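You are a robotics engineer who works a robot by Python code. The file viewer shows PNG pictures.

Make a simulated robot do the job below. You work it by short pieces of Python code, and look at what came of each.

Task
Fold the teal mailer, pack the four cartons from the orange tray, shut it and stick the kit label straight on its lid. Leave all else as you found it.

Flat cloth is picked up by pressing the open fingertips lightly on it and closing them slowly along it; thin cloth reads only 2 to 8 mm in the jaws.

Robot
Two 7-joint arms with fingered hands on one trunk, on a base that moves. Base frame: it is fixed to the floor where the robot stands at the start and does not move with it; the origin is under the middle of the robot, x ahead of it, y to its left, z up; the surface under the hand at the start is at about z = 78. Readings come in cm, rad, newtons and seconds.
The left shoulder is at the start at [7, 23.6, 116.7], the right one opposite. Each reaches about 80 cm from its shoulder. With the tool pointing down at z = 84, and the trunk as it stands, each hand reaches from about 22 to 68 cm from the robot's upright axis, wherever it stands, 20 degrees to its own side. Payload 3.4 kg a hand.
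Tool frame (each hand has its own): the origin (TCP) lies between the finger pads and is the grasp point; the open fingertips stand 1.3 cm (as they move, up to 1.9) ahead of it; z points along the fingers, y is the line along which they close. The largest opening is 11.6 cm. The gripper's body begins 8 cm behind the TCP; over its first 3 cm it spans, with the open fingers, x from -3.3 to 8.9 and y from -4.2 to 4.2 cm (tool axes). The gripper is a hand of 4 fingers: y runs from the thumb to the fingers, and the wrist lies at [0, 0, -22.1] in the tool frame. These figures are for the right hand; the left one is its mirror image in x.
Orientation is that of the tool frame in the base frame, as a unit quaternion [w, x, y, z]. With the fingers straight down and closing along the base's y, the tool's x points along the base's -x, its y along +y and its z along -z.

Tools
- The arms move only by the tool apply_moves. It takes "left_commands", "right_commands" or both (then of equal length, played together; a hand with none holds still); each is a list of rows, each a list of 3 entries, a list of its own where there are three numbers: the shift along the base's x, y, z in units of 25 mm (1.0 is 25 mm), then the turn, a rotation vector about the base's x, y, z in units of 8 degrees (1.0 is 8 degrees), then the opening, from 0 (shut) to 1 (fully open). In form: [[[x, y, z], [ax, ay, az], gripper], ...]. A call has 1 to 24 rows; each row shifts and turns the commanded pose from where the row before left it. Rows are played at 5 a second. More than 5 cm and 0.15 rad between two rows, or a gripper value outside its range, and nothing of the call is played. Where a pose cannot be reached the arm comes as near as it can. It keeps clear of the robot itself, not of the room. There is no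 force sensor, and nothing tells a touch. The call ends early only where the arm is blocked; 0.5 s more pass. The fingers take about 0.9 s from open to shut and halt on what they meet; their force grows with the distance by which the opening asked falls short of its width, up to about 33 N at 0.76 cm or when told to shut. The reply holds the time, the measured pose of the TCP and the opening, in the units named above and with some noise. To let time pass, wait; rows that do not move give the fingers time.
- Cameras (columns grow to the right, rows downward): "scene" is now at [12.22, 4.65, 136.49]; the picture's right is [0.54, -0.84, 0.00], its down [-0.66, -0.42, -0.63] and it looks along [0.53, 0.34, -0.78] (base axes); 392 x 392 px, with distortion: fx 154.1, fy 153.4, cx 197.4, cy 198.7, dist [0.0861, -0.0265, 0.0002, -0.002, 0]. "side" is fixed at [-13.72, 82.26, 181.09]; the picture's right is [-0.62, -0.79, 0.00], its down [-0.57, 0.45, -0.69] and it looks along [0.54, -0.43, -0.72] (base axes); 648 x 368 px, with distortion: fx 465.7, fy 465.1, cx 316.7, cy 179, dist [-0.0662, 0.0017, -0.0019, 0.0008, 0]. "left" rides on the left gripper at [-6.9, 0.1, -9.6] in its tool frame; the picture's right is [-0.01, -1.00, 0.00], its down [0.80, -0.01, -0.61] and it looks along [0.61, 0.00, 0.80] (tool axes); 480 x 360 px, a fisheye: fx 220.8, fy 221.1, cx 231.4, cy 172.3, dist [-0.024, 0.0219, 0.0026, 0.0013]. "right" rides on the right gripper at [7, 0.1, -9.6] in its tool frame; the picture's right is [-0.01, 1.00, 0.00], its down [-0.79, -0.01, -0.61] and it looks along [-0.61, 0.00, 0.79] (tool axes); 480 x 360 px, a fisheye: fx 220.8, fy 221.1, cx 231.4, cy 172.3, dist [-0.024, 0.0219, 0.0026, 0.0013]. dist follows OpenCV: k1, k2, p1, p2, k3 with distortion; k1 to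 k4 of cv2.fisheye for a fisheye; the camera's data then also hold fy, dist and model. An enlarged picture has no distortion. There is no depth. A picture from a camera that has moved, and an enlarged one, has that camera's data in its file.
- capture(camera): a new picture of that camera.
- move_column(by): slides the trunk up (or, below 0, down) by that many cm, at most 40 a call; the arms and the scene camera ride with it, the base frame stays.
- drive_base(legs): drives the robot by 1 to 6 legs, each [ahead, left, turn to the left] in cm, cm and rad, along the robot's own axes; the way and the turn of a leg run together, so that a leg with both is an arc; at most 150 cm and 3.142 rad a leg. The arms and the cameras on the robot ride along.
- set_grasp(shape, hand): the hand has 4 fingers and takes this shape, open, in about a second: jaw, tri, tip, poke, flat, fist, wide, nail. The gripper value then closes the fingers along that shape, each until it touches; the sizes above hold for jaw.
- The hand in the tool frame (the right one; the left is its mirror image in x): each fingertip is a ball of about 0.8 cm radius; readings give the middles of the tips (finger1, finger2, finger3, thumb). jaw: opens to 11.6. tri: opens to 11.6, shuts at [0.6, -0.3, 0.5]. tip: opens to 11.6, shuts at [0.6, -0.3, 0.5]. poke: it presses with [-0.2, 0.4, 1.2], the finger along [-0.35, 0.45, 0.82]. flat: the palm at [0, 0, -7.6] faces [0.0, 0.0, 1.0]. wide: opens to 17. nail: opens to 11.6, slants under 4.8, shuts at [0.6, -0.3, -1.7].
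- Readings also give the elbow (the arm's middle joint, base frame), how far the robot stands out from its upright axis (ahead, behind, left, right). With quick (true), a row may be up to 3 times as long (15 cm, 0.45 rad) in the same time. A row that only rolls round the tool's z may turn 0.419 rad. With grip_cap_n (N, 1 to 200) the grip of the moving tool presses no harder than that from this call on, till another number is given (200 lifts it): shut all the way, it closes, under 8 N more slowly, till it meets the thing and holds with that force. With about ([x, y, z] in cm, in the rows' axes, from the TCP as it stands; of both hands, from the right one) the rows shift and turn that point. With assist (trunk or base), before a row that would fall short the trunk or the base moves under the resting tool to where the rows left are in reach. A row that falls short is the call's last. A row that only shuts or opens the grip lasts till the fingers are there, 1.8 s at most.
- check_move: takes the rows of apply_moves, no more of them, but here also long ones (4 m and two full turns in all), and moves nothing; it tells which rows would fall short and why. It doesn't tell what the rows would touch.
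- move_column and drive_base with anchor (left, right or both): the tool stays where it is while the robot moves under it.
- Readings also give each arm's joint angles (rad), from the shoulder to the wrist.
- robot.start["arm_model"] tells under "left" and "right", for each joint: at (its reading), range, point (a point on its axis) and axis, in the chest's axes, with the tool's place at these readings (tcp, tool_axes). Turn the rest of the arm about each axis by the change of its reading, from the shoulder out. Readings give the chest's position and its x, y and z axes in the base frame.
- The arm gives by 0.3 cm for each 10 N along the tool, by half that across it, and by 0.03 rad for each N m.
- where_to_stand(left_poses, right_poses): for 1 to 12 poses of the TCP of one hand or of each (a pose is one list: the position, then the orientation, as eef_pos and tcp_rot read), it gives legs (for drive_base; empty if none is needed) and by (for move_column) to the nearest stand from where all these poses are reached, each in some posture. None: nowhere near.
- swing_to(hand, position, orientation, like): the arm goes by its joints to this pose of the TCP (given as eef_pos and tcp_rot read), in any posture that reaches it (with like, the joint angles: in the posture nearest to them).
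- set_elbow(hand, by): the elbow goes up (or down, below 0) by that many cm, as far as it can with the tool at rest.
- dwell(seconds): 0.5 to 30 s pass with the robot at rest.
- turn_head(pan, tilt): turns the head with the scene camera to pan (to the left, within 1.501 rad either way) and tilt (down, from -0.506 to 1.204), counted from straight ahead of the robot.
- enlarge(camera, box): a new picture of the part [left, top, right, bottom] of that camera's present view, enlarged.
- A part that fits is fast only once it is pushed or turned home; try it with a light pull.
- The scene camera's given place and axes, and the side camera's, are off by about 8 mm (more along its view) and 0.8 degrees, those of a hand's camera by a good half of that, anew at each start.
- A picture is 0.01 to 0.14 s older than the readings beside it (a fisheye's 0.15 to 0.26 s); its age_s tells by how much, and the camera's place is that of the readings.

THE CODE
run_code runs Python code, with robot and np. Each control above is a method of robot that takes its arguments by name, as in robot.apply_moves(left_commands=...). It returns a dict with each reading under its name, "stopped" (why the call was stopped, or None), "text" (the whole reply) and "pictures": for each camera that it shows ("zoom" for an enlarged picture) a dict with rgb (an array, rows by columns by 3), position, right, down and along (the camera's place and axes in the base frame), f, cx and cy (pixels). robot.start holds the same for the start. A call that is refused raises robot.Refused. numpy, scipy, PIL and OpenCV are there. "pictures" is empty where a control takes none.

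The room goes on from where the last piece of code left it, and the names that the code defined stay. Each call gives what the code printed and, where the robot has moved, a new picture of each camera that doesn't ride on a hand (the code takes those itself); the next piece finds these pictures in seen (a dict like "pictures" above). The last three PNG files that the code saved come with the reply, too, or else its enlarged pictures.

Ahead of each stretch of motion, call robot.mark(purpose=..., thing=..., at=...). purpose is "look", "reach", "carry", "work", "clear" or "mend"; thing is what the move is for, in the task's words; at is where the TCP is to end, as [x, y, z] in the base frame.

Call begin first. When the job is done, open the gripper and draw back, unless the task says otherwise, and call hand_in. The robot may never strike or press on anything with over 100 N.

Request:
begin()

```text
The code runs in /workdir/runs/start0.
t: 0.0
left_eef_pos: [27.3, 41.5, 104.64]
left_tcp_rot: [-0.001, 0.0, 1.0, -0.001]
left_gripper_width: 11.61
left_shape: jaw
left_fingertips: [[-1.86, 6.55, 0.47], [1.92, 6.64, 0.55], [1.96, -6.62, 0.46], [-1.84, -6.61, 0.45]]
left_joint angles: [-1.068, 1.227, 1.545, 2.307, 1.758, -2.012, 2.007]
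left_elbow: [1.19, 50.29, 113.52]
right_eef_pos: [41.15, 0.18, 105.86]
right_tcp_rot: [-0.001, 0.0, 1.0, -0.001]
right_gripper_width: 11.55
right_shape: jaw
right_fingertips: [[1.91, 6.58, 0.55], [-1.91, 6.61, 0.51], [-1.89, -6.51, 0.48], [1.96, -6.63, 0.47]]
right_joint angles: [1.475, 0.211, -1.117, 1.677, 1.517, -2.011, -0.14]
right_elbow: [34.4, -26.57, 115.32]
trunk travel left (down, up): [-67.4, 26.6]
robot x, y, heading: [-0.23, 0.35, -0.003]
stands out: [45.2, 26.3, 56.5, 33.1]
chest position: [0.21, 0.22, 116.74]
chest axes: [[1.0, 0.0, -0.0019], [0.0, 1.0, -0.0015], [0.0019, 0.0015, 1.0]]
head pan, tilt: [0.569, 0.892]
at 0 s; pictures: scene, side
```

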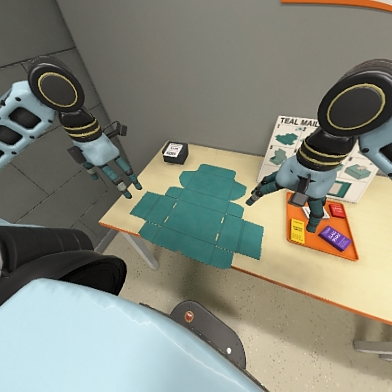

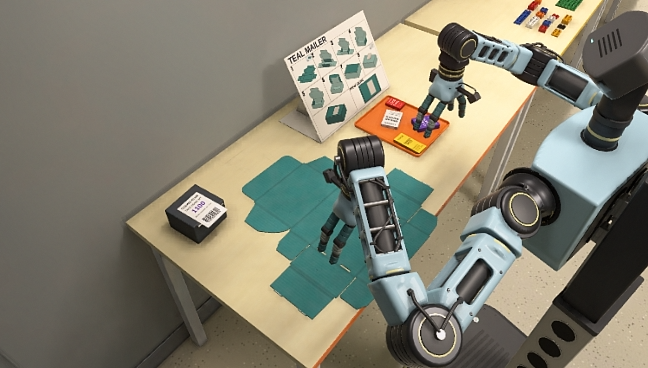

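```python
import cv2, json
from PIL import Image
print(robot.start.keys())
for k,v in robot.start['pictures'].items():
    print(k,{a:b for a,b in v.items() if a!='rgb'})
print(robot.start['arm_model'])
r=robot.enlarge(camera='side',box=[275,5,400,145])
print(r['text'])
r2=robot.enlarge(camera='side',box=[230,140,450,330])
r3=robot.enlarge(camera='scene',box=[120,150,280,280])
```

```text
dict_keys(['stopped', 'text', 't', 'left_eef_pos', 'left_tcp_rot', 'left_gripper_width', 'left_shape', 'left_fingertips', 'left_joint angles', 'left_elbow', 'right_eef_pos', 'right_tcp_rot', 'right_gripper_width', 'right_shape', 'right_fingertips', 'right_joint angles', 'right_elbow', 'trunk travel left (down, up)', 'robot x, y, heading', 'stands out', 'chest position', 'chest axes', 'head pan, tilt', 'pictures', 'arm_model'])
scene {'position': array([ 12.22,   4.65, 136.49]), 'right': array([ 5.388e-01, -8.425e-01,  2.000e-04]), 'down': array([-0.6569, -0.4203, -0.626 ]), 'along': array([ 0.5275,  0.3371, -0.7798]), 'f': 154.1, 'cx': 197.4, 'cy': 198.7, 'fy': 153.4, 'dist': array([ 0.0861, -0.0265,  0.0002, -0.002 ,  0.    ]), 'model': 'radial', 'age_s': 0.118}
right {'position': array([ 34.1 ,   0.29, 115.5 ]), 'right': array([ 7.6e-03,  1.0e+00, -7.0e-04]), 'down': array([ 0.795 , -0.0057,  0.6066]), 'along': array([ 0.6065, -0.0051, -0.795 ]), 'f': 220.8, 'cx': 231.4, 'cy': 172.3, 'fy': 221.1, 'dist': array([-0.024 ,  0.0219,  0.0026,  0.0013]), 'model': 'fisheye', 'age_s': 0.172}
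left {'position': array([ 34.37,  41.6 , 114.4 ]), 'right': array([ 0.0105, -1.    ,  0.0026]), 'down': array([-0.7935, -0.0068,  0.6085]), 'along': array([-0.6085, -0.0084, -0.7935]), 'f': 220.8, 'cx': 231.4, 'cy': 172.3, 'fy': 221.1, 'dist': array([-0.024 ,  0.0219,  0.0026,  0.0013]), 'model': 'fisheye', 'age_s': 0.215}
side {'position': array([-13.72,  82.26, 181.09]), 'right': array([-0.6167, -0.7872,  0.    ]), 'down': array([-0.5684,  0.4453, -0.6918]), 'along': array([ 0.5446, -0.4267, -0.722 ]), 'f': 465.7, 'cx': 316.7, 'cy': 179.0, 'fy': 465.1, 'dist': array([-0.0662,  0.0017, -0.0019,  0.0008,  0.    ]), 'model': 'radial', 'age_s': 0.112}
{'left': {'at': [-1.06901, 1.22627, 1.54497, 2.30802, 1.75755, -2.01202, 2.00748], 'range': [[-1.15192, 2.96706], [-0.40143, 2.56563], [-2.56563, 2.56563], [0.03491, 2.51327], [-2.86234, 2.86234], [-2.00713, 2.00713], [-3.00197, 3.00197]], 'point': [[6.78, 16.74, 0.05], [6.78, 23.43, 0.06], [4.35, 31.16, -1.27], [1.08, 50.15, -3.12], [10.01, 49.07, 1.53], [26.9, 41.16, 10.37], [26.91, 41.17, 4.87]], 'axis': [[0.0, -1.0, -0.0015], [0.4827, 0.0013, -0.8758], [0.2959, -0.9415, 0.1616], [0.4612, -0.0074, -0.8872], [-0.8182, 0.3833, -0.4285], [-0.423, -0.9061, -0.003], [-0.0028, -0.002, 1.0]], 'slides': [False, False, False, False, False, False, False], 'tcp': [26.96, 41.21, -11.77], 'tool_axes': [[-1.0, 0.0001, -0.0028], [0.0001, 1.0, 0.002], [0.0028, 0.002, -1.0]]}, 'right': {'at': [1.47498, 0.21171, -1.11631, 1.67761, 1.51634, -2.01097, -0.13893], 'range': [[-1.15192, 2.96706], [-0.40143, 2.56563], [-2.56563, 2.56563], [0.03491, 2.51327], [-2.86234, 2.86234], [-2.00713, 2.00713], [-3.00197, 3.00197]], 'point': [[6.78, -17.09, 0.0], [6.78, -23.78, -0.01], [14.76, -25.51, -0.77], [34.05, -27.01, -1.32], [38.1, -18.65, 2.7], [40.66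, -0.17, 11.54], [40.68, -0.16, 6.04]], 'axis': [[0.0, -1.0, -0.0015], [-0.0937, 0.0015, -0.9956], [0.9734, -0.21, -0.0919], [-0.0077, -0.4306, 0.9025], [0.124, 0.8952, 0.4281], [0.9904, -0.1385, 0.0027], [0.003, 0.0019, -1.0]], 'slides': [False, False, False, False, False, False, False], 'tcp': [40.73, -0.13, -10.6], 'tool_axes': [[-1.0, -0.0001, -0.003], [-0.0001, 1.0, 0.0019], [0.003, 0.0019, -1.0]]}}
2.62 times; it has an f, cx and cy of its own
at 0 s; pictures: 002_zoom.png, 003_zoom.png, 004_zoom.png
```

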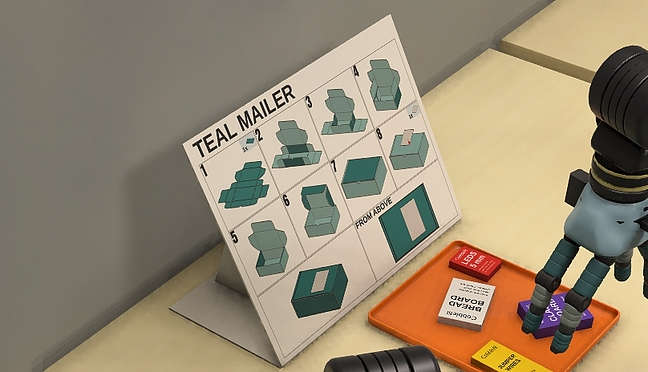

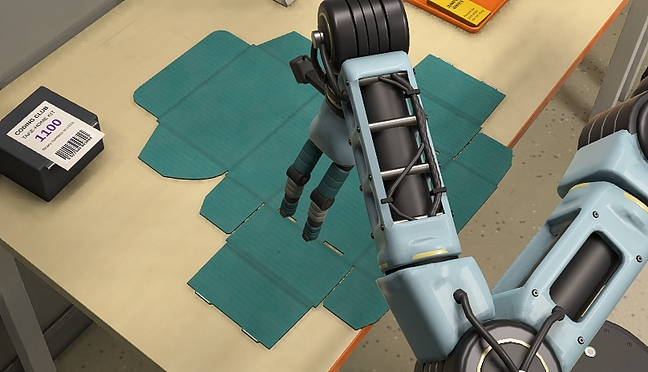

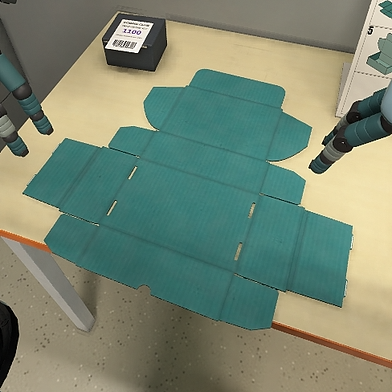

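```python
def save(p,name,scale=1):
    im=Image.fromarray(p['rgb'] if isinstance(p,dict) else p)
    if scale!=1: im=im.resize((int(im.width*scale),int(im.height*scale)),Image.LANCZOS)
    im.save(name)
a=robot.enlarge(camera='side',box=[285,25,385,85])['pictures']['zoom']
b=robot.enlarge(camera='side',box=[295,62,395,130])['pictures']['zoom']
save(a,'a.png',2);save(b,'b.png',2)
c=robot.capture(camera='right')['pictures']['right'];save(c,'c.png',2)
```

```text
at 0 s; pictures: a.png, b.png, c.png
```

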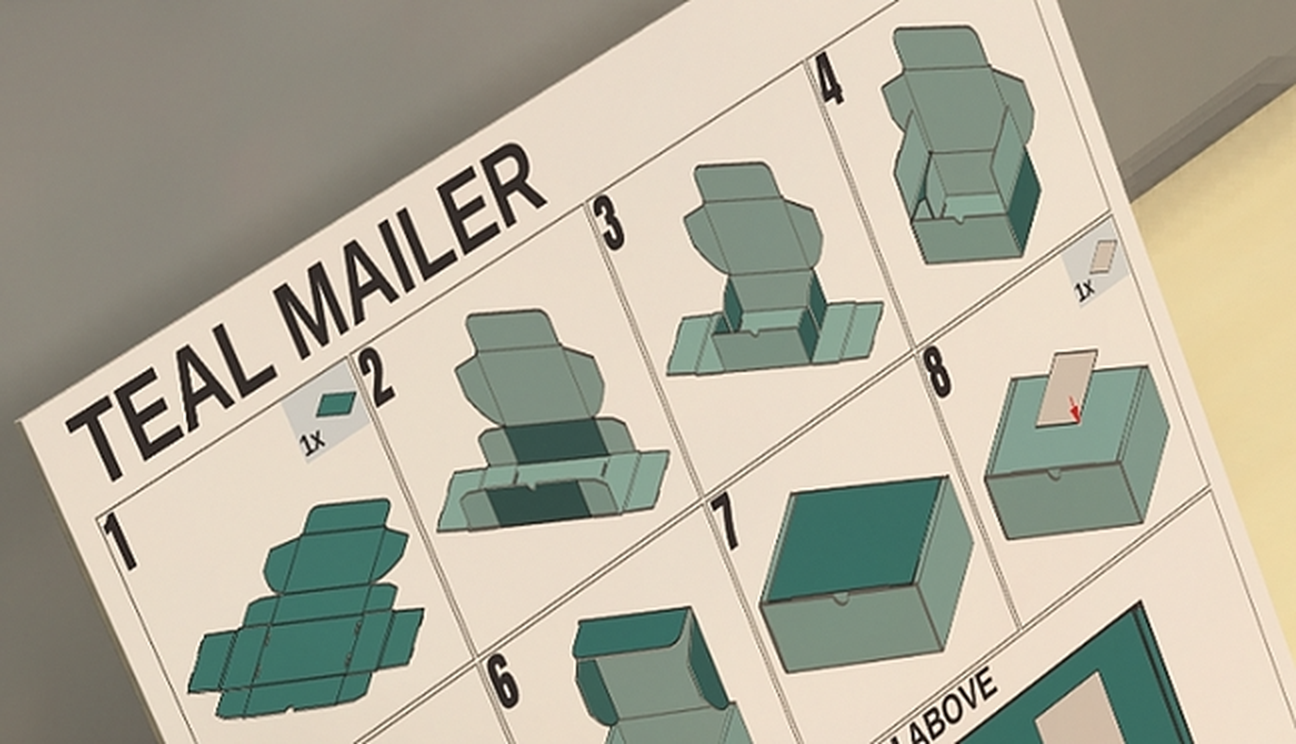

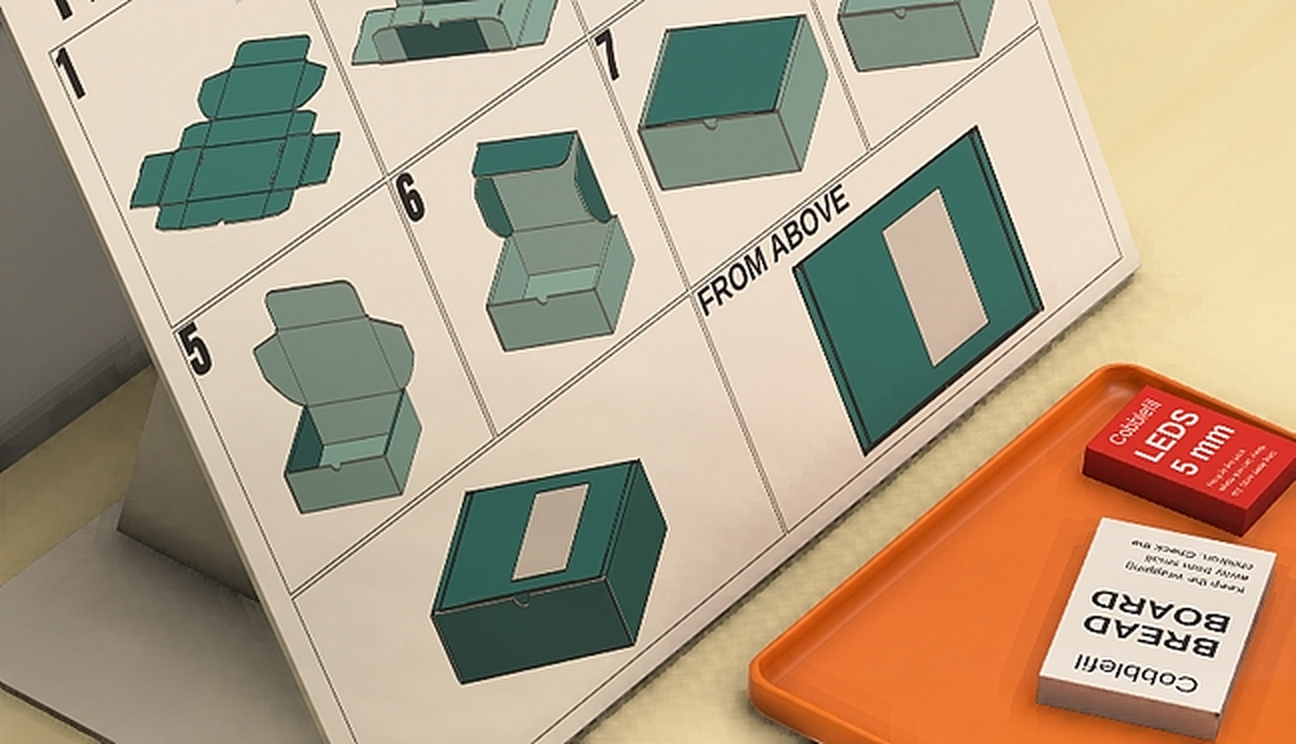

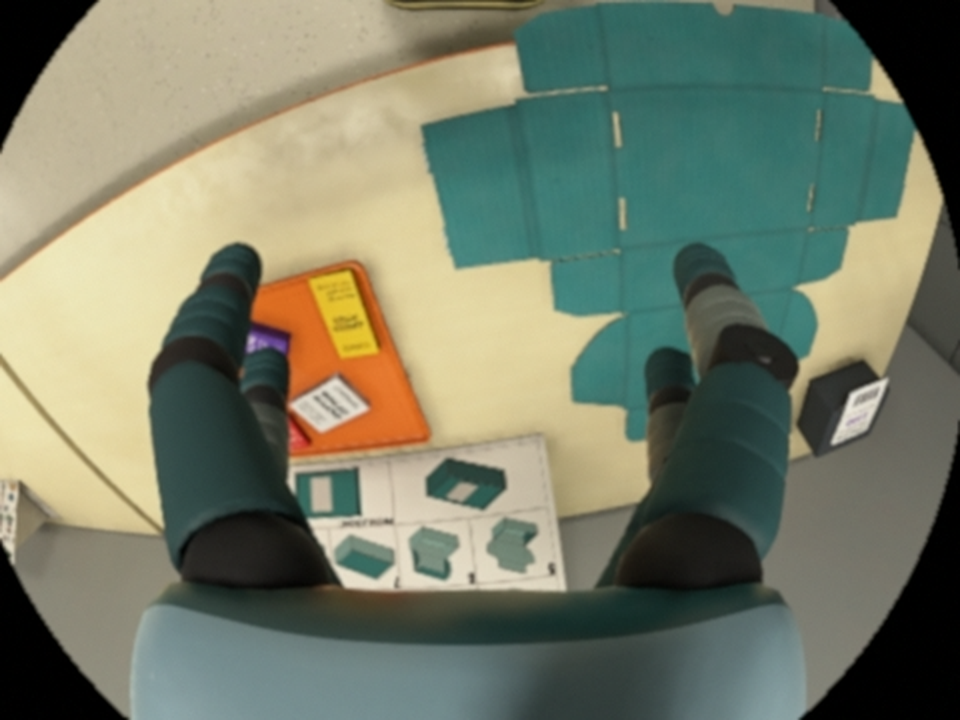

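```python
def Kd(p):
    K=np.array([[p['f'],0,p['cx']],[0,p.get('fy',p['f']),p['cy']],[0,0,1.]])
    return K,np.array(p.get('dist',np.zeros(5)),float) if p.get('dist') is not None else np.zeros(5)
def Rc(p): return np.array([p['right'],p['down'],p['along']],float)
def ray(p,uv):
    K,d=Kd(p); uv=np.array(uv,float).reshape(-1,1,2)
    if p.get('model')=='fisheye': n=cv2.fisheye.undistortPoints(uv,K,d[:4])
    else: n=cv2.undistortPointsIter(uv,K,d,None,None,(3,100,1e-9)) if hasattr(cv2,'undistortPointsIter') else cv2.undistortPoints(uv,K,d)
    n=n.reshape(-1,2); v=np.c_[n,np.ones(len(n))]@Rc(p)
    return v/np.linalg.norm(v,axis=1,keepdims=True)
def onz(p,uv,z):
    v=ray(p,uv); o=np.array(p['position'],float)
    return (o+v*((z-o[2])/v[:,2])[:,None]).squeeze()
def proj(p,X):
    X=np.array(X,float).reshape(-1,3); c=(X-np.array(p['position']))@Rc(p).T
    K,d=Kd(p)
    if p.get('model')=='fisheye': uv,_=cv2.fisheye.projectPoints(c.reshape(-1,1,3),np.zeros(3),np.zeros(3),K,d[:4])
    else: uv,_=cv2.projectPoints(c.reshape(-1,1,3),np.zeros(3),np.zeros(3),K,d)
    return uv.reshape(-1,2)
def tri(*obs):
    A=np.zeros((3,3));b=np.zeros(3);L=[]
    for p,uv in obs:
        v=ray(p,uv)[0];o=np.array(p['position'],float);M=np.eye(3)-np.outer(v,v);A+=M;b+=M@o;L.append((M,o))
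    X=np.linalg.solve(A,b); return X,[round(float(np.linalg.norm(M@(X-o))),2) for M,o in L]
def ortho(p,x0,x1,y0,y1,z,s=15,grid=5):
    # picture: up=+x, left=+y
    H=int((x1-x0)*s);W=int((y1-y0)*s)
    xs=x1-(np.arange(H)+.5)/s; ys=y1-(np.arange(W)+.5)/s
    Y,X=np.meshgrid(ys,xs); P=np.c_[X.ravel(),Y.ravel(),np.full(X.size,z)]
    uv=proj(p,P).astype(np.float32)
    im=cv2.remap(p['rgb'],uv[:,0].reshape(H,W),uv[:,1].reshape(H,W),cv2.INTER_CUBIC)
    if grid:
        for x in np.arange(np.ceil(x0/grid)*grid,x1,grid):
            r=int((x1-x)*s); ov=im.copy(); cv2.line(ov,(0,r),(W,r),(255,255,255),1); im=cv2.addWeighted(ov,.25,im,.75,0); cv2.putText(im,'%g'%x,(2,r-2),0,.45,(255,0,0),1)
        for y in np.arange(np.ceil(y0/grid)*grid,y1,grid):
            c=int((y1-y)*s); ov=im.copy(); cv2.line(ov,(c,0),(c,H),(255,255,255),1); im=cv2.addWeighted(ov,.25,im,.75,0); cv2.putText(im,'%g'%y,(c+2,12),0,.45,(255,0,0),1)
    return im
def zoom(cam,box): return robot.enlarge(camera=cam,box=[int(v) for v in box])['pictures']['zoom']
zs=zoom('scene',[120,150,280,280]); zd=zoom('side',[230,140,450,330])
print({a:b for a,b in zs.items() if a!='rgb'})
L0=robot.capture(camera='left')['pictures']['left']; R0=c
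save(ortho(zs,15,75,-5,60,78),'a.png'); save(ortho(zd,15,75,-5,60,78),'b.png'); save(L0,'c.png',2)
```

```text
{'position': array([ 12.22,   4.65, 136.49]), 'right': array([ 5.388e-01, -8.425e-01,  2.000e-04]), 'down': array([-0.6569, -0.4203, -0.626 ]), 'along': array([ 0.5275,  0.3371, -0.7798]), 'f': 385.4, 'cx': 189.2, 'cy': 156.5, 'age_s': 0.118}
at 0 s; pictures: a.png, b.png, c.png
```

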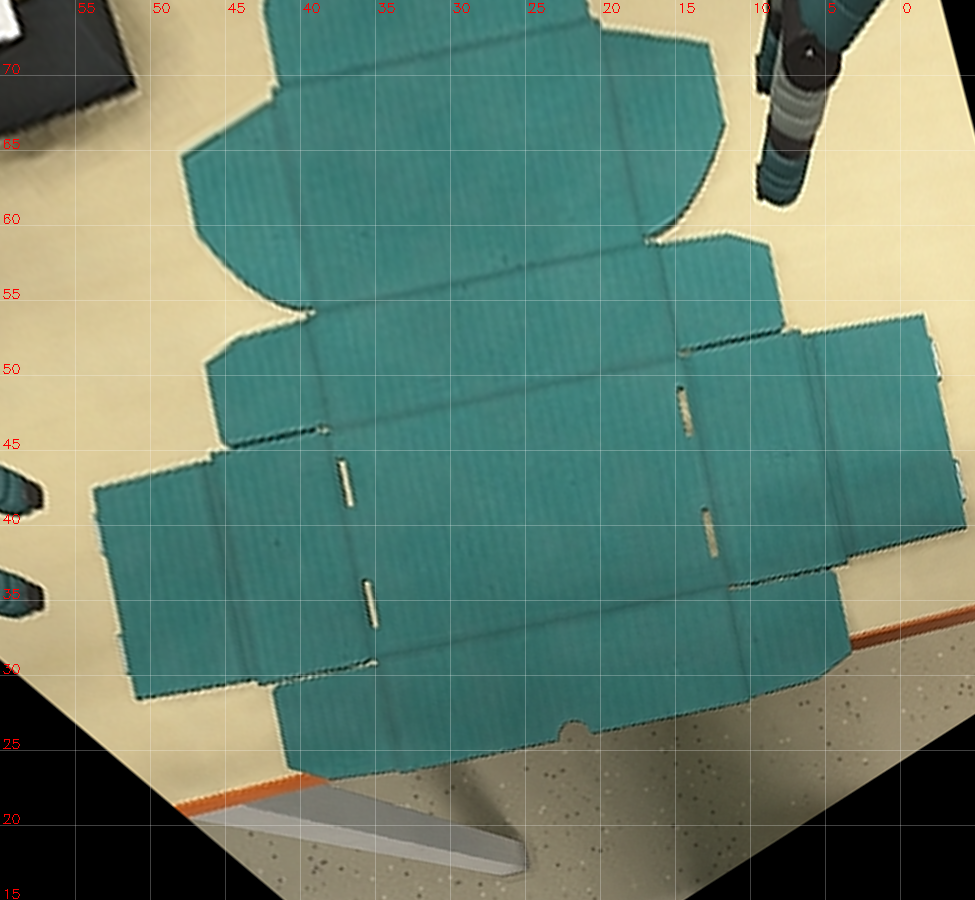

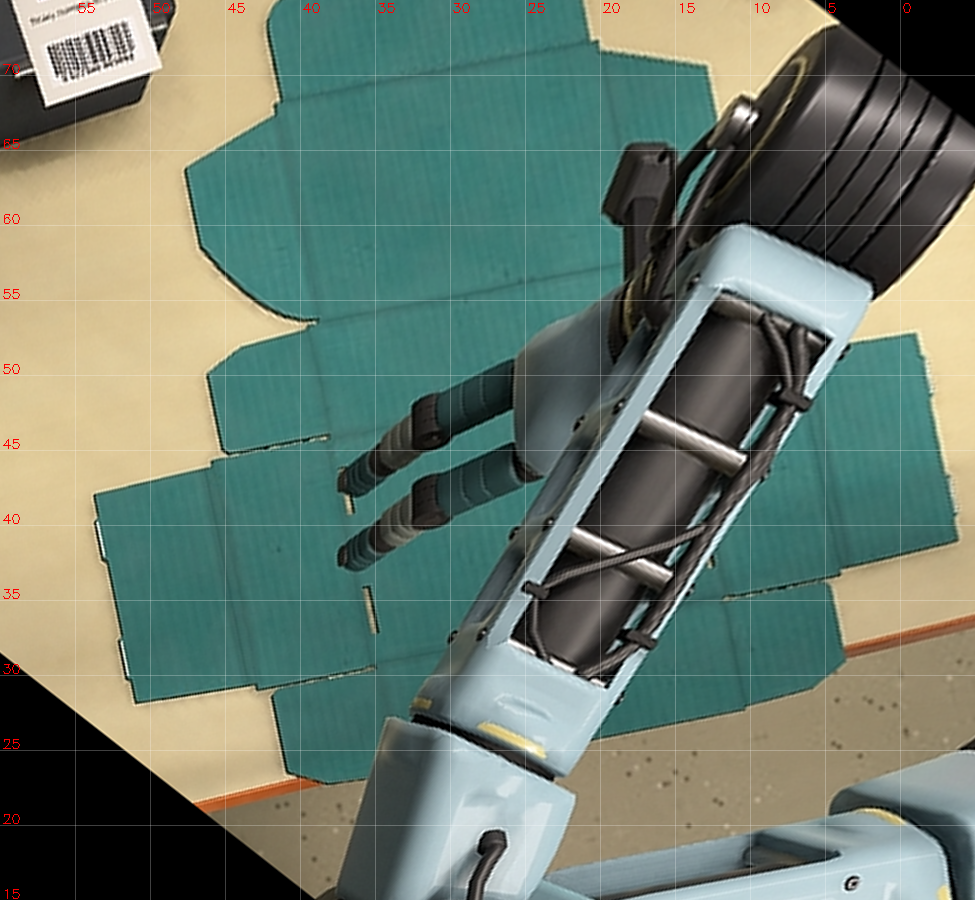

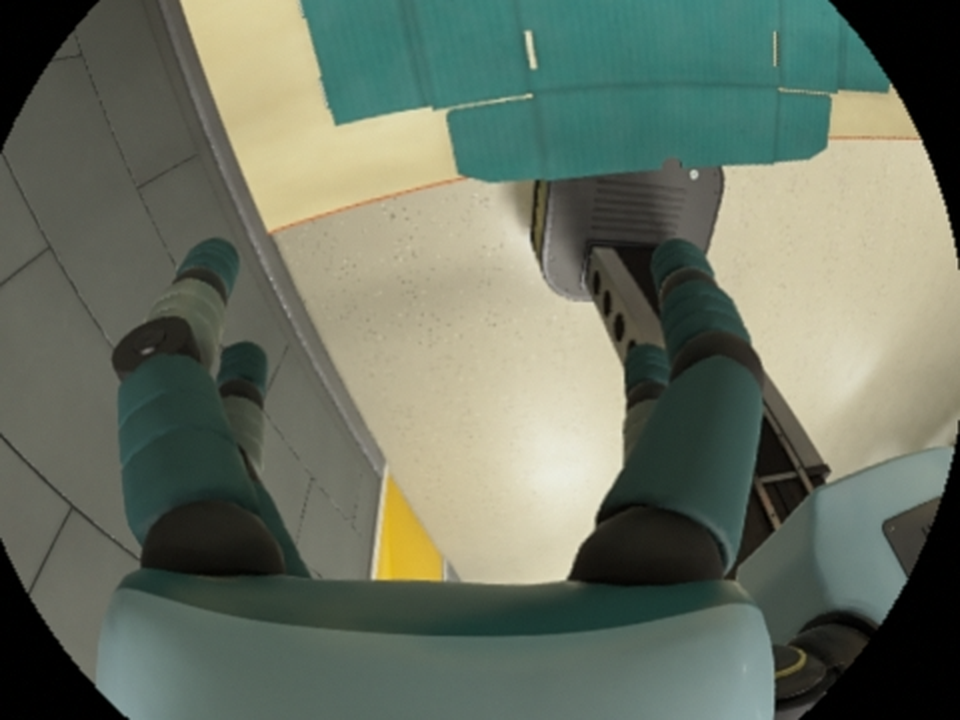

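```python
S0=robot.start['pictures']['scene']; D0=robot.start['pictures']['side']
save(ortho(D0,0,120,-60,100,78,s=6,grid=10),'a.png')
save(ortho(S0,0,120,-60,100,78,s=6,grid=10),'b.png')
print('wall base',onz(L0,np.array([[190,0],[275,230],[385,465]])/2,0))
print('table corner',onz(L0,np.array([[272,234],[155,0],[460,180]])/2,78))
z=zoom('side',[280,255,350,325]); save(z,'c.png',2)
```

```text
wall base [[ 5.94873571e+01  1.12953445e+02 -1.42108547e-14]
 [-1.14516303e+01  9.60187657e+01  0.00000000e+00]
 [-1.19239760e+02  7.33825679e+01  0.00000000e+00]]
table corner [[19.40306476 59.31036513 78.        ]
 [43.37476025 67.96893915 78.        ]
 [23.86604657 41.6330027  78.        ]]
at 0 s; pictures: a.png, b.png, c.png
```

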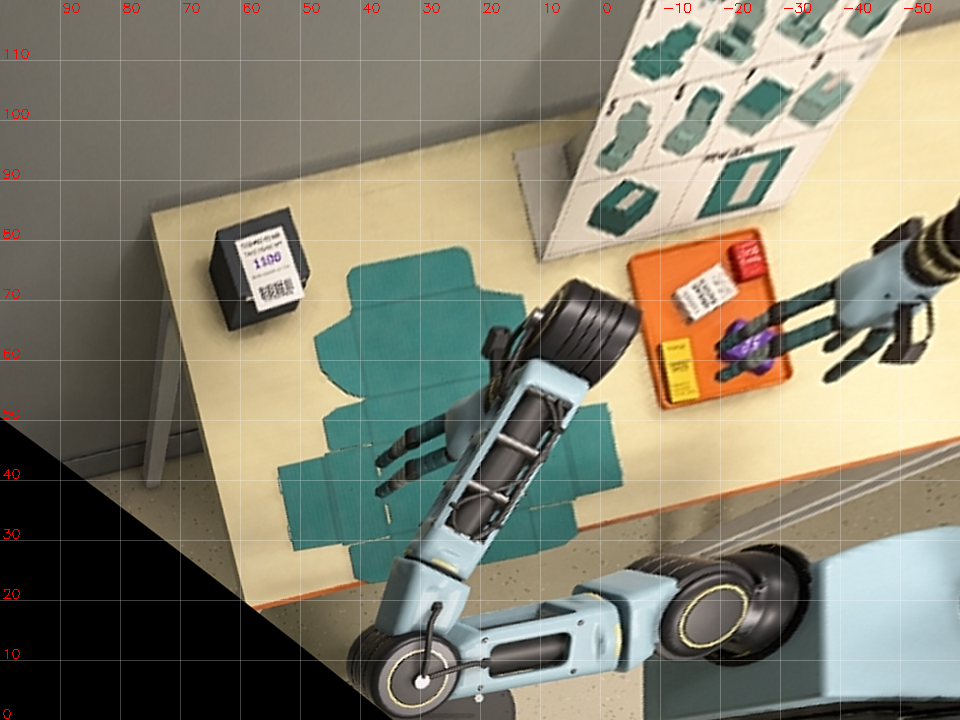

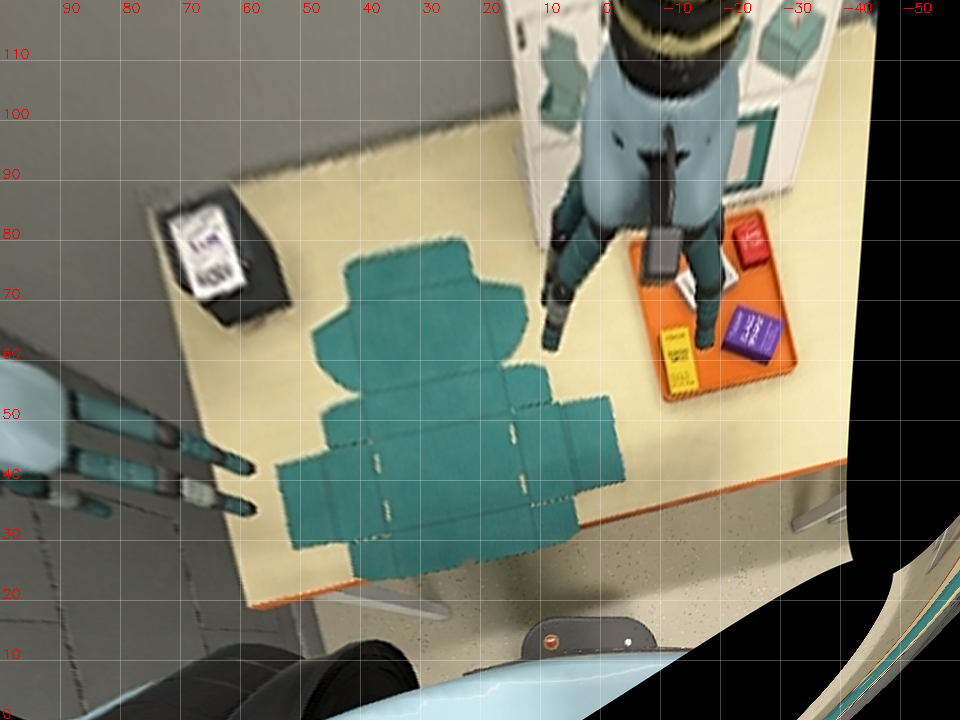

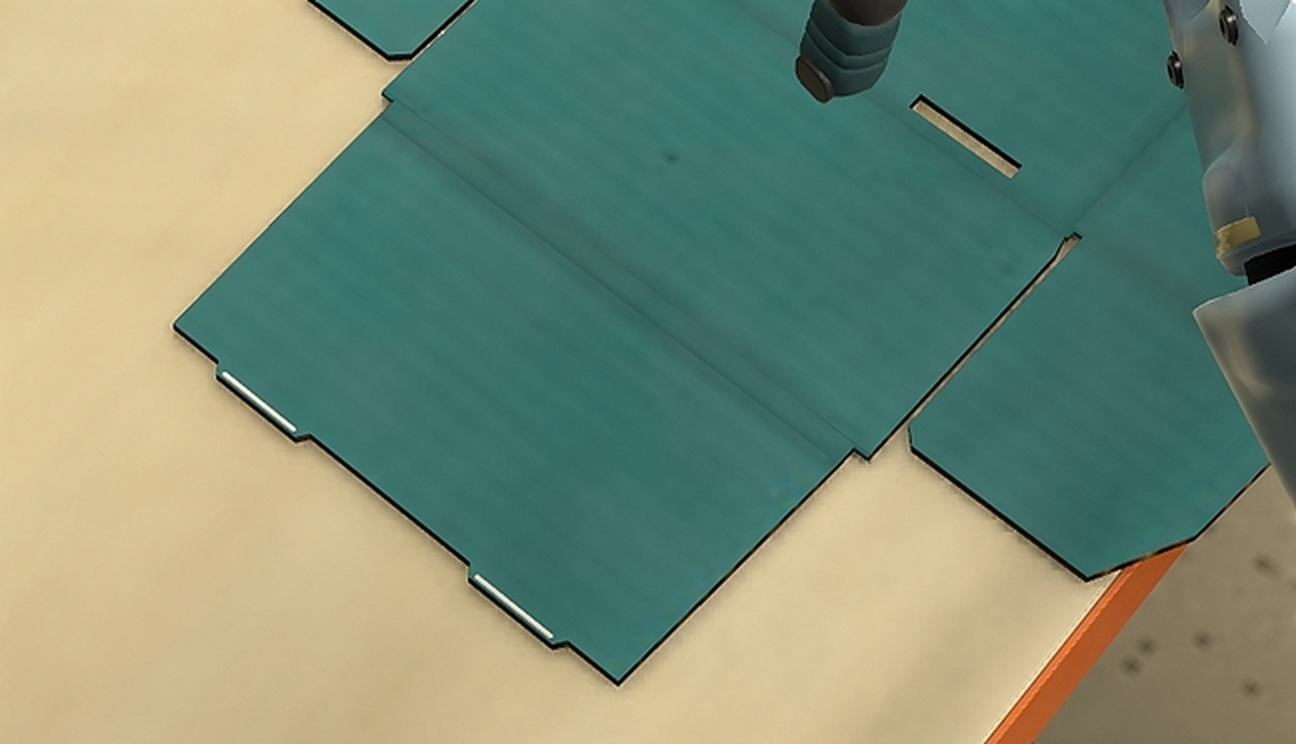

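```python
save(zoom('side',[400,60,500,145]),'a.png',2)
save(zoom('side',[155,180,245,250]),'b.png',2)
save(zoom('side',[300,160,385,275]),'c.png',2)
```

```text
at 0 s; pictures: a.png, b.png, c.png
```

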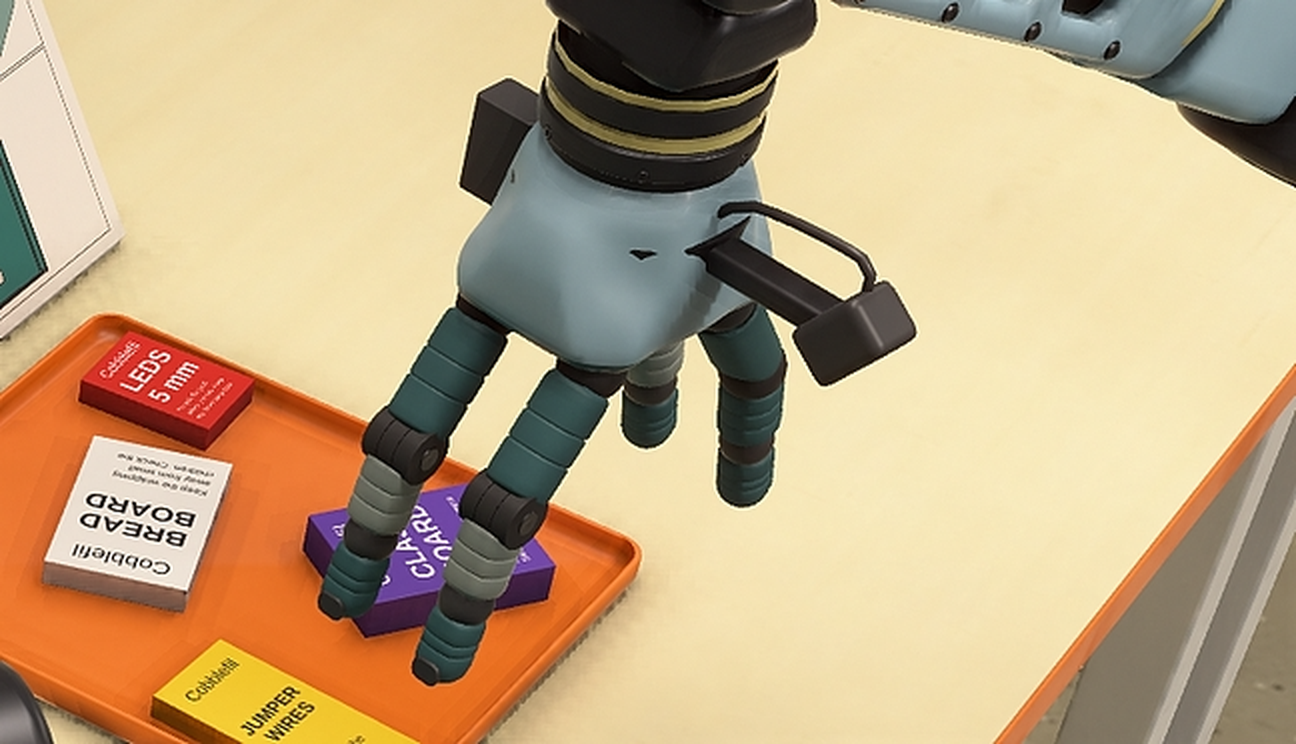

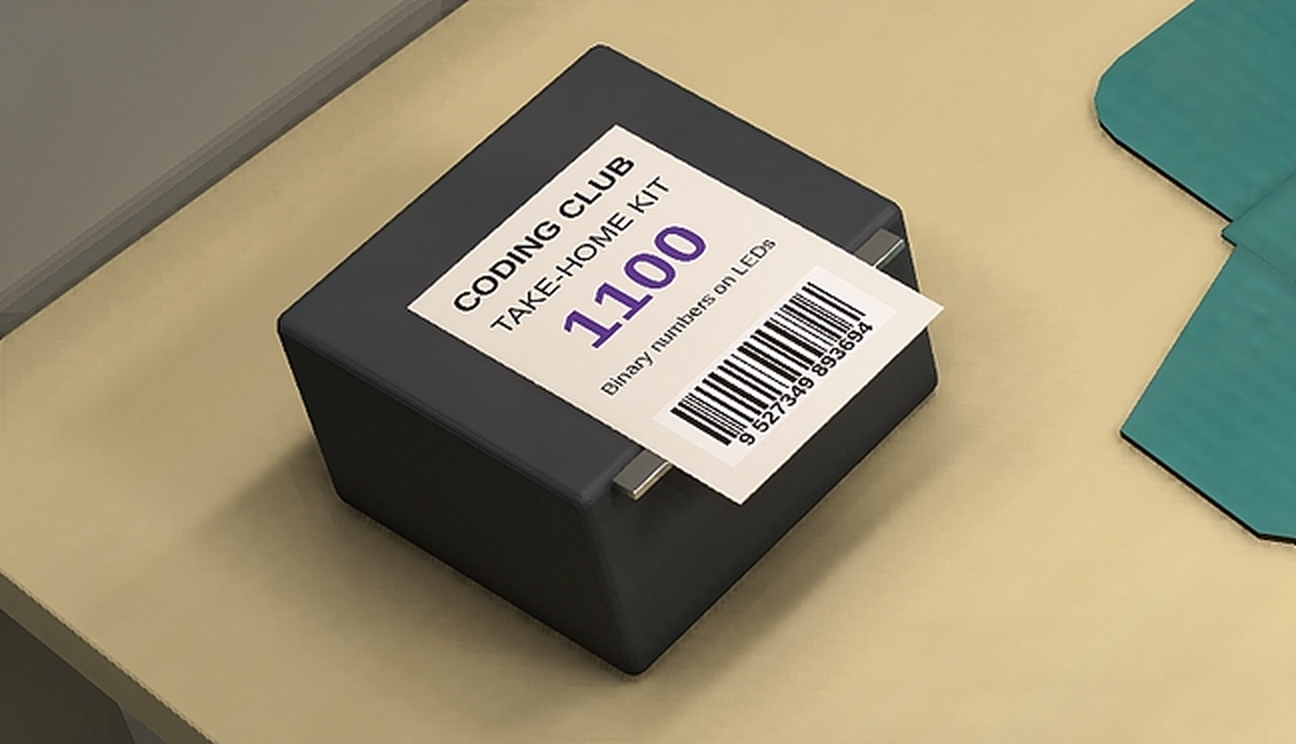

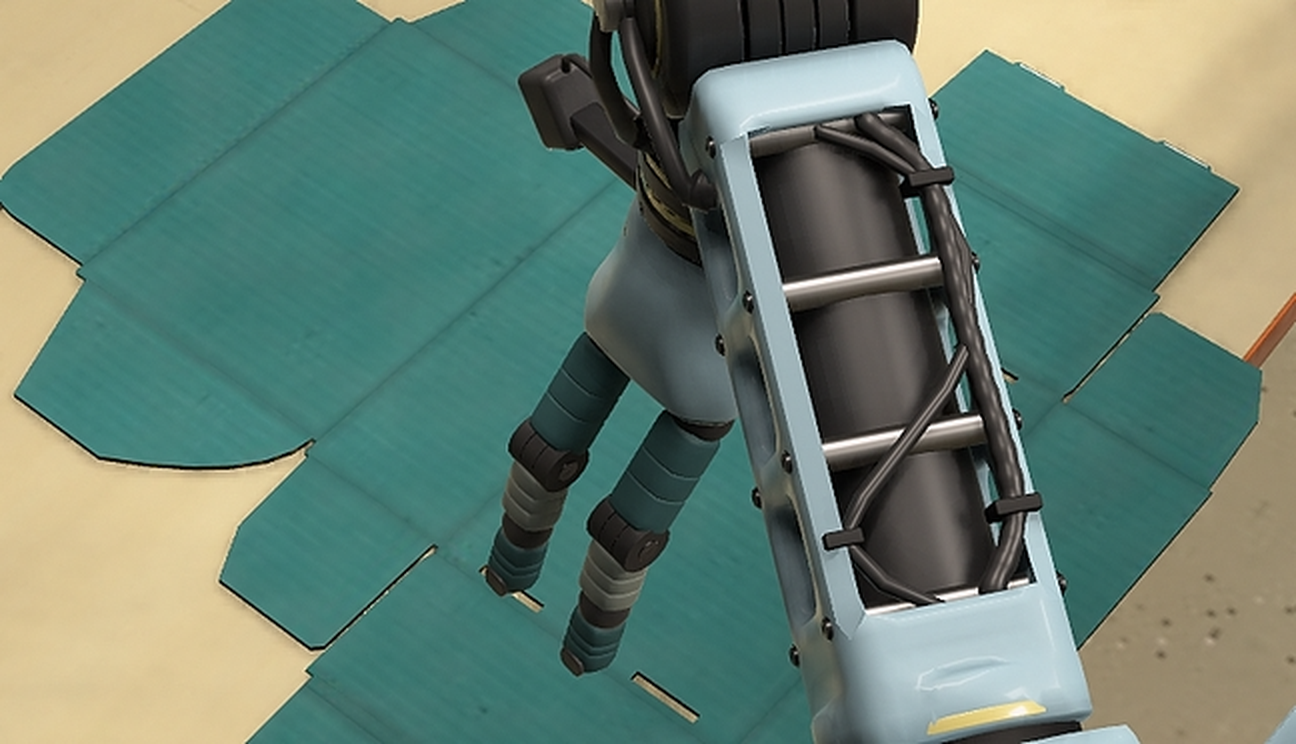

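```python
z1=zoom('scene',[125,185,195,255]); z2=zoom('scene',[195,200,270,275]); z3=zoom('scene',[170,155,250,235])
save(z1,'a.png',2.5);save(z2,'b.png',2.5);save(z3,'c.png',2.5)
```

```text
at 0 s; pictures: a.png, b.png, c.png
```

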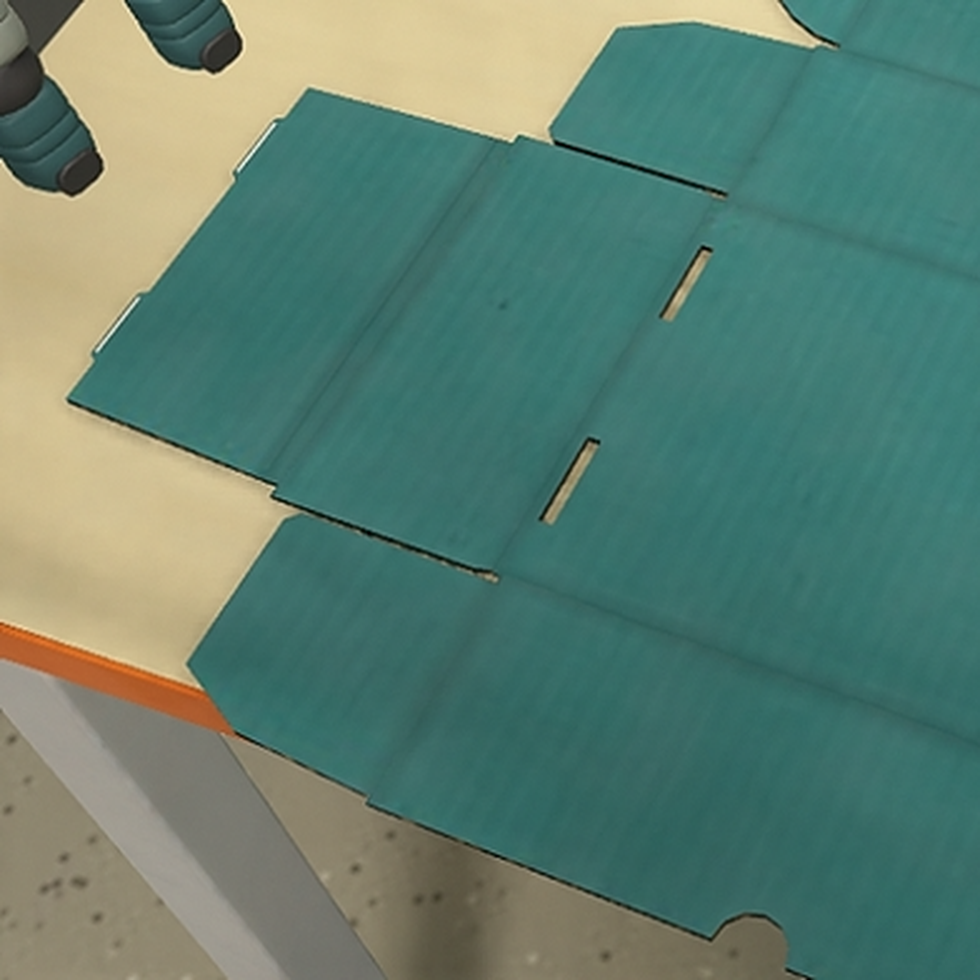

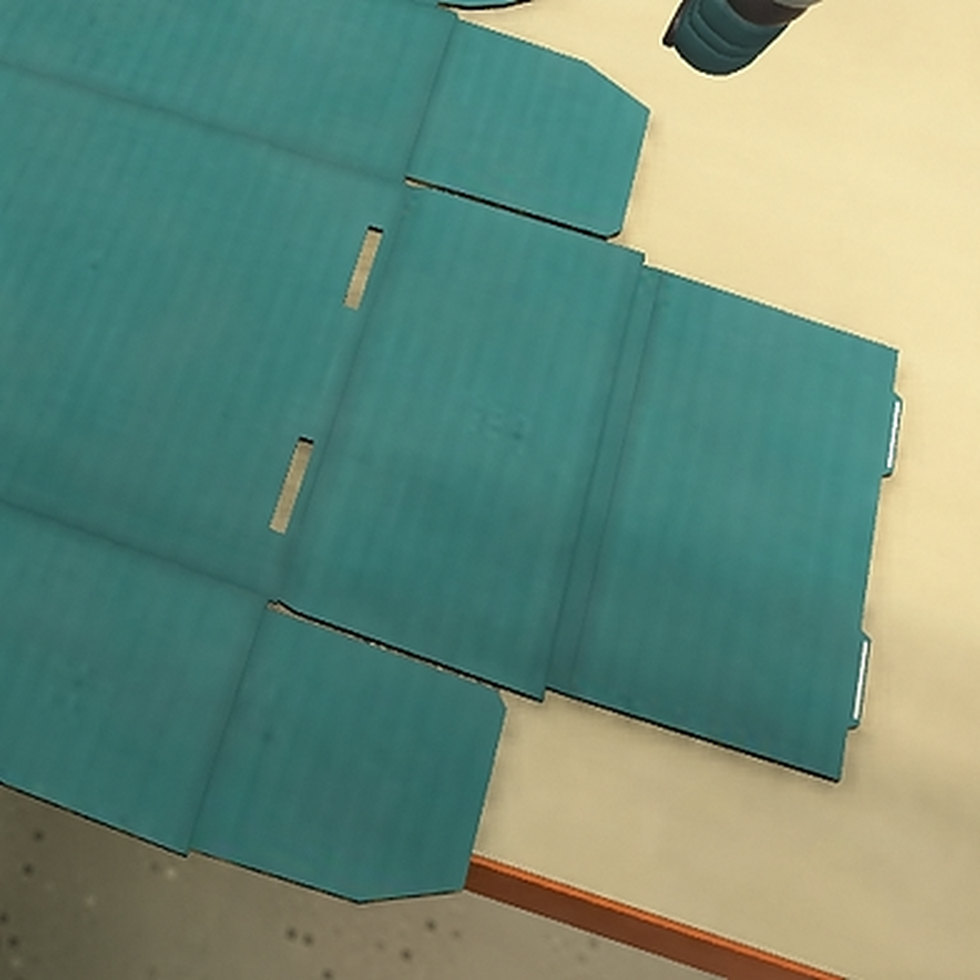

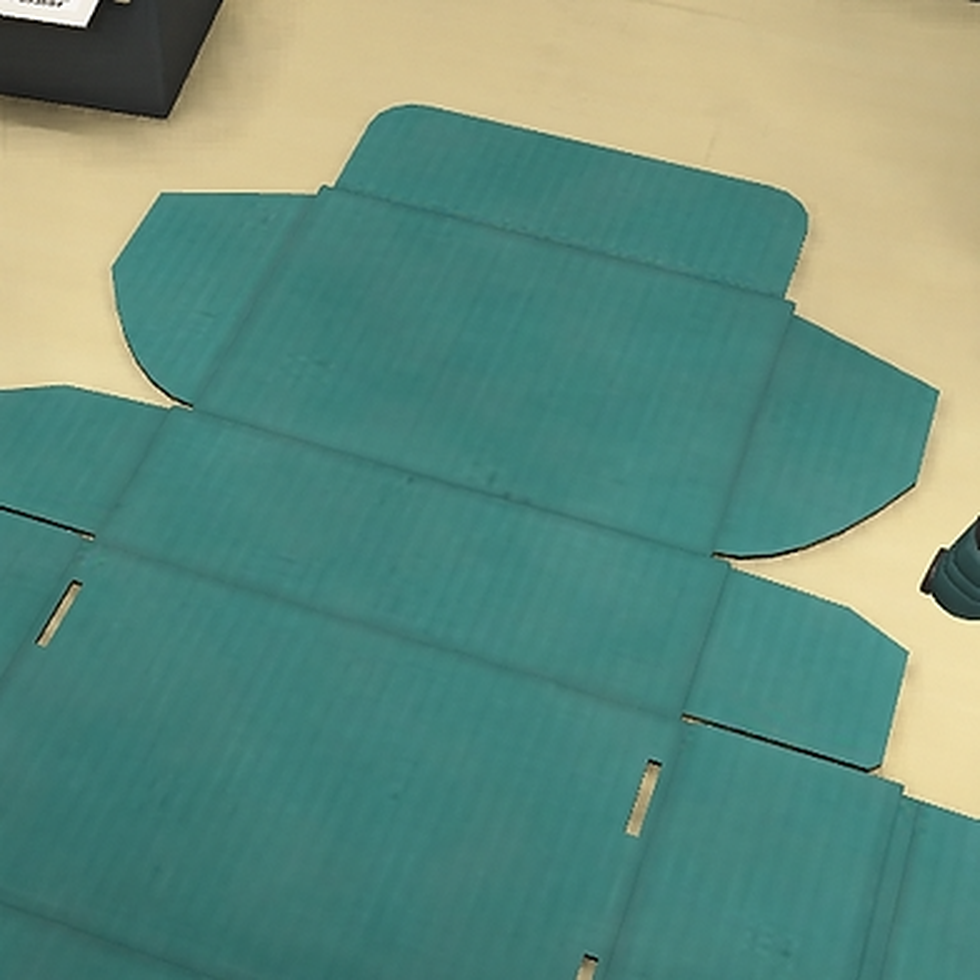

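```python
def pts(p,d,sc,z=78.15):
    return {k:onz(p,[(np.array(v)+.5)/sc-.5],z) for k,v in d.items()}
d1=dict(LiF=(68,399),LiB=(309,88),LoF=(272,494),LoB=(519,136),bFL=(497,575),bBL=(727,194),fwTL=(367,802),eFLa=(188,663),eFLb=(233,732),eFLc=(285,519),sLF0=(541,519),sLF1=(600,439),sLB0=(661,317),sLB1=(712,247),eBLa=(617,29),eBLb=(692,22),eBLc=(550,131),bwTL=(817,46))
d2=dict(RiF=(839,777),RiB=(898,351),RoF=(544,698),RoB=(644,253),bFR=(268,601),bBR=(405,178),fwTR=(187,853),eFRa=(466,888),eFRb=(358,901),eFRc=(505,707),sRF0=(270,528),sRF1=(314,439),sRB0=(344,305),sRB1=(383,228),eBRa=(650,110),eBRb=(585,61),bwTR=(457,12),RsF=(574,697),tRF=(862,728),tRB=(904,400))
d3=dict(lidFL=(323,185),lidFR=(796,303),wLa=(161,193),wLb=(113,268),wRa=(939,391),wRb=(916,483),lidBL=(193,405),lidBR=(713,553),tkL0=(337,187),tkR0=(787,299),tkL1=(400,105),tkR1=(785,187),tkL2=(374,118),tkR2=(809,218),wL0=(317,196),wR0=(792,316))
P={};P.update(pts(z1,d1,2.5));P.update(pts(z2,d2,2.5));P.update(pts(z3,d3,2.5))
C=(P['bFL']+P['bFR']+P['bBL']+P['bBR'])/4
vv=(P['LiF']+P['LiB'])-(P['RiF']+P['RiB']); th=np.arctan2(-vv[0],vv[1]);print(C,np.degrees(th))
Rb=np.array([[np.cos(th),np.sin(th)],[-np.sin(th),np.cos(th)]])
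for k,v in P.items(): print(k,np.round(Rb@(v-C)[:2],2))
```

```text
[41.1361037  24.73831629 78.15      ] 11.851126214617297
LiF [-7.18 28.02]
LiB [ 7.06 28.02]
LoF [-7.89 19.96]
LoB [ 7.74 19.86]
bFL [-7.91 12.03]
bBL [ 7.96 11.87]
fwTL [-15.55  11.92]
eFLa [-13.7  19.1]
eFLb [-15.09  16.64]
eFLc [-8.51 19.09]
sLF0 [-5.71 11.71]
sLF1 [-2.48 11.36]
sLB0 [ 2.47 11.67]
sLB1 [ 5.69 11.36]
eBLa [13.58 19.  ]
eBLb [14.88 16.57]
eBLc [ 8.33 18.95]
bwTL [15.41 11.78]
RiF [ -7.21 -28.27]
RiB [  7.09 -28.4 ]
RoF [ -7.94 -20.11]
RoB [  7.86 -20.14]
bFR [ -7.99 -11.9 ]
bBR [  7.94 -12.  ]
fwTR [-15.6  -11.87]
eFRa [-13.79 -19.2 ]
eFRb [-15.14 -16.56]
eFRc [ -8.59 -19.12]
sRF0 [ -5.78 -11.3 ]
sRF1 [ -2.49 -11.75]
sRB0 [  2.43 -11.36]
sRB1 [  5.73 -11.8 ]
eBRa [ 13.73 -19.3 ]
eBRb [ 15.04 -16.76]
bwTR [ 15.6  -11.99]
RsF [ -7.61 -20.9 ]
tRF [ -5.59 -28.71]
tRB [  5.38 -28.76]
lidFL [30.68 10.92]
lidFR [ 30.76 -11.34]
wLa [27.5  17.74]
wLb [22.14 17.69]
wRa [ 27.67 -18.1 ]
wRb [ 22.22 -18.09]
lidBL [15.77 11.02]
lidBR [ 15.77 -11.25]
tkL0 [30.78 10.26]
tkR0 [ 30.87 -10.91]
tkL1 [37.46  9.52]
tkR1 [38.17 -9.23]
tkL2 [36.09 10.36]
tkR2 [ 36.45 -10.72]
wL0 [29.87 10.9 ]
wR0 [ 29.9  -11.34]
at 0 s; pictures: none, as the robot has not moved
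```

```python
from scipy.spatial.transform import Rotation as Rot
def q2R(q): return Rot.from_quat([q[1],q[2],q[3],q[0]]).as_matrix()
def R2q(R):
    q=Rot.from_matrix(R).as_quat(); return [float(q[3]),float(q[0]),float(q[1]),float(q[2])]
def tips(r,h):
    return np.array(r[h+'_eef_pos'])+np.array(r[h+'_fingertips'])@q2R(r[h+'_tcp_rot']).T
def overlay_tips(p,r,sc=2,hands=('left','right')):
    im=np.array(Image.fromarray(p['rgb']).resize((int(p['rgb'].shape[1]*sc),int(p['rgb'].shape[0]*sc)),Image.LANCZOS))
    for h in hands:
        T=tips(r,h)
        for i,t in enumerate(T):
            d=(t-p['position'])@np.array(p['along'])
            if d<1: continue
            uv=(proj(p,t)[0]+.5)*sc-.5; rad=np.linalg.norm(proj(p,t+0.8*np.array(p['down']))[0]-proj(p,t)[0])*sc
            if np.abs(uv).max()<5000:
                cv2.circle(im,(int(round(uv[0])),int(round(uv[1]))),int(rad),(255,0,0),1); cv2.putText(im,h[0]+str(i),(int(uv[0]),int(uv[1])),0,.5,(255,255,0),1)
                if 0<uv[0]<im.shape[1] and 0<uv[1]<im.shape[0]: print(h,i,uv.round(0),round(rad,1))
    return im
st=robot.start
sa=zoom('side',[280,255,350,325]); sb=zoom('side',[300,160,385,275]); sc_=zoom('side',[400,60,500,145])
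za=zoom('scene',[95,150,165,220]); zb=zoom('scene',[240,165,330,240])
save(overlay_tips(sc_,st),'a.png'); save(overlay_tips(za,st,2.5),'b.png'); save(overlay_tips(zb,st,2.5),'c.png')
```

```text
right 0 [417. 647.] 27.7
right 1 [320. 580.] 27.2
right 2 [619. 410.] 26.0
right 3 [719. 469.] 26.4
left 0 [191. 275.] 35.6
left 1 [ 44. 374.] 37.0
left 2 [468. 624.] 41.0
left 3 [610. 504.] 39.2
right 0 [ 92. 487.] 36.1
right 1 [151. 376.] 34.3
right 2 [760. 632.] 38.5
right 3 [734. 774.] 40.8
at 0 s; pictures: a.png, b.png, c.png
```

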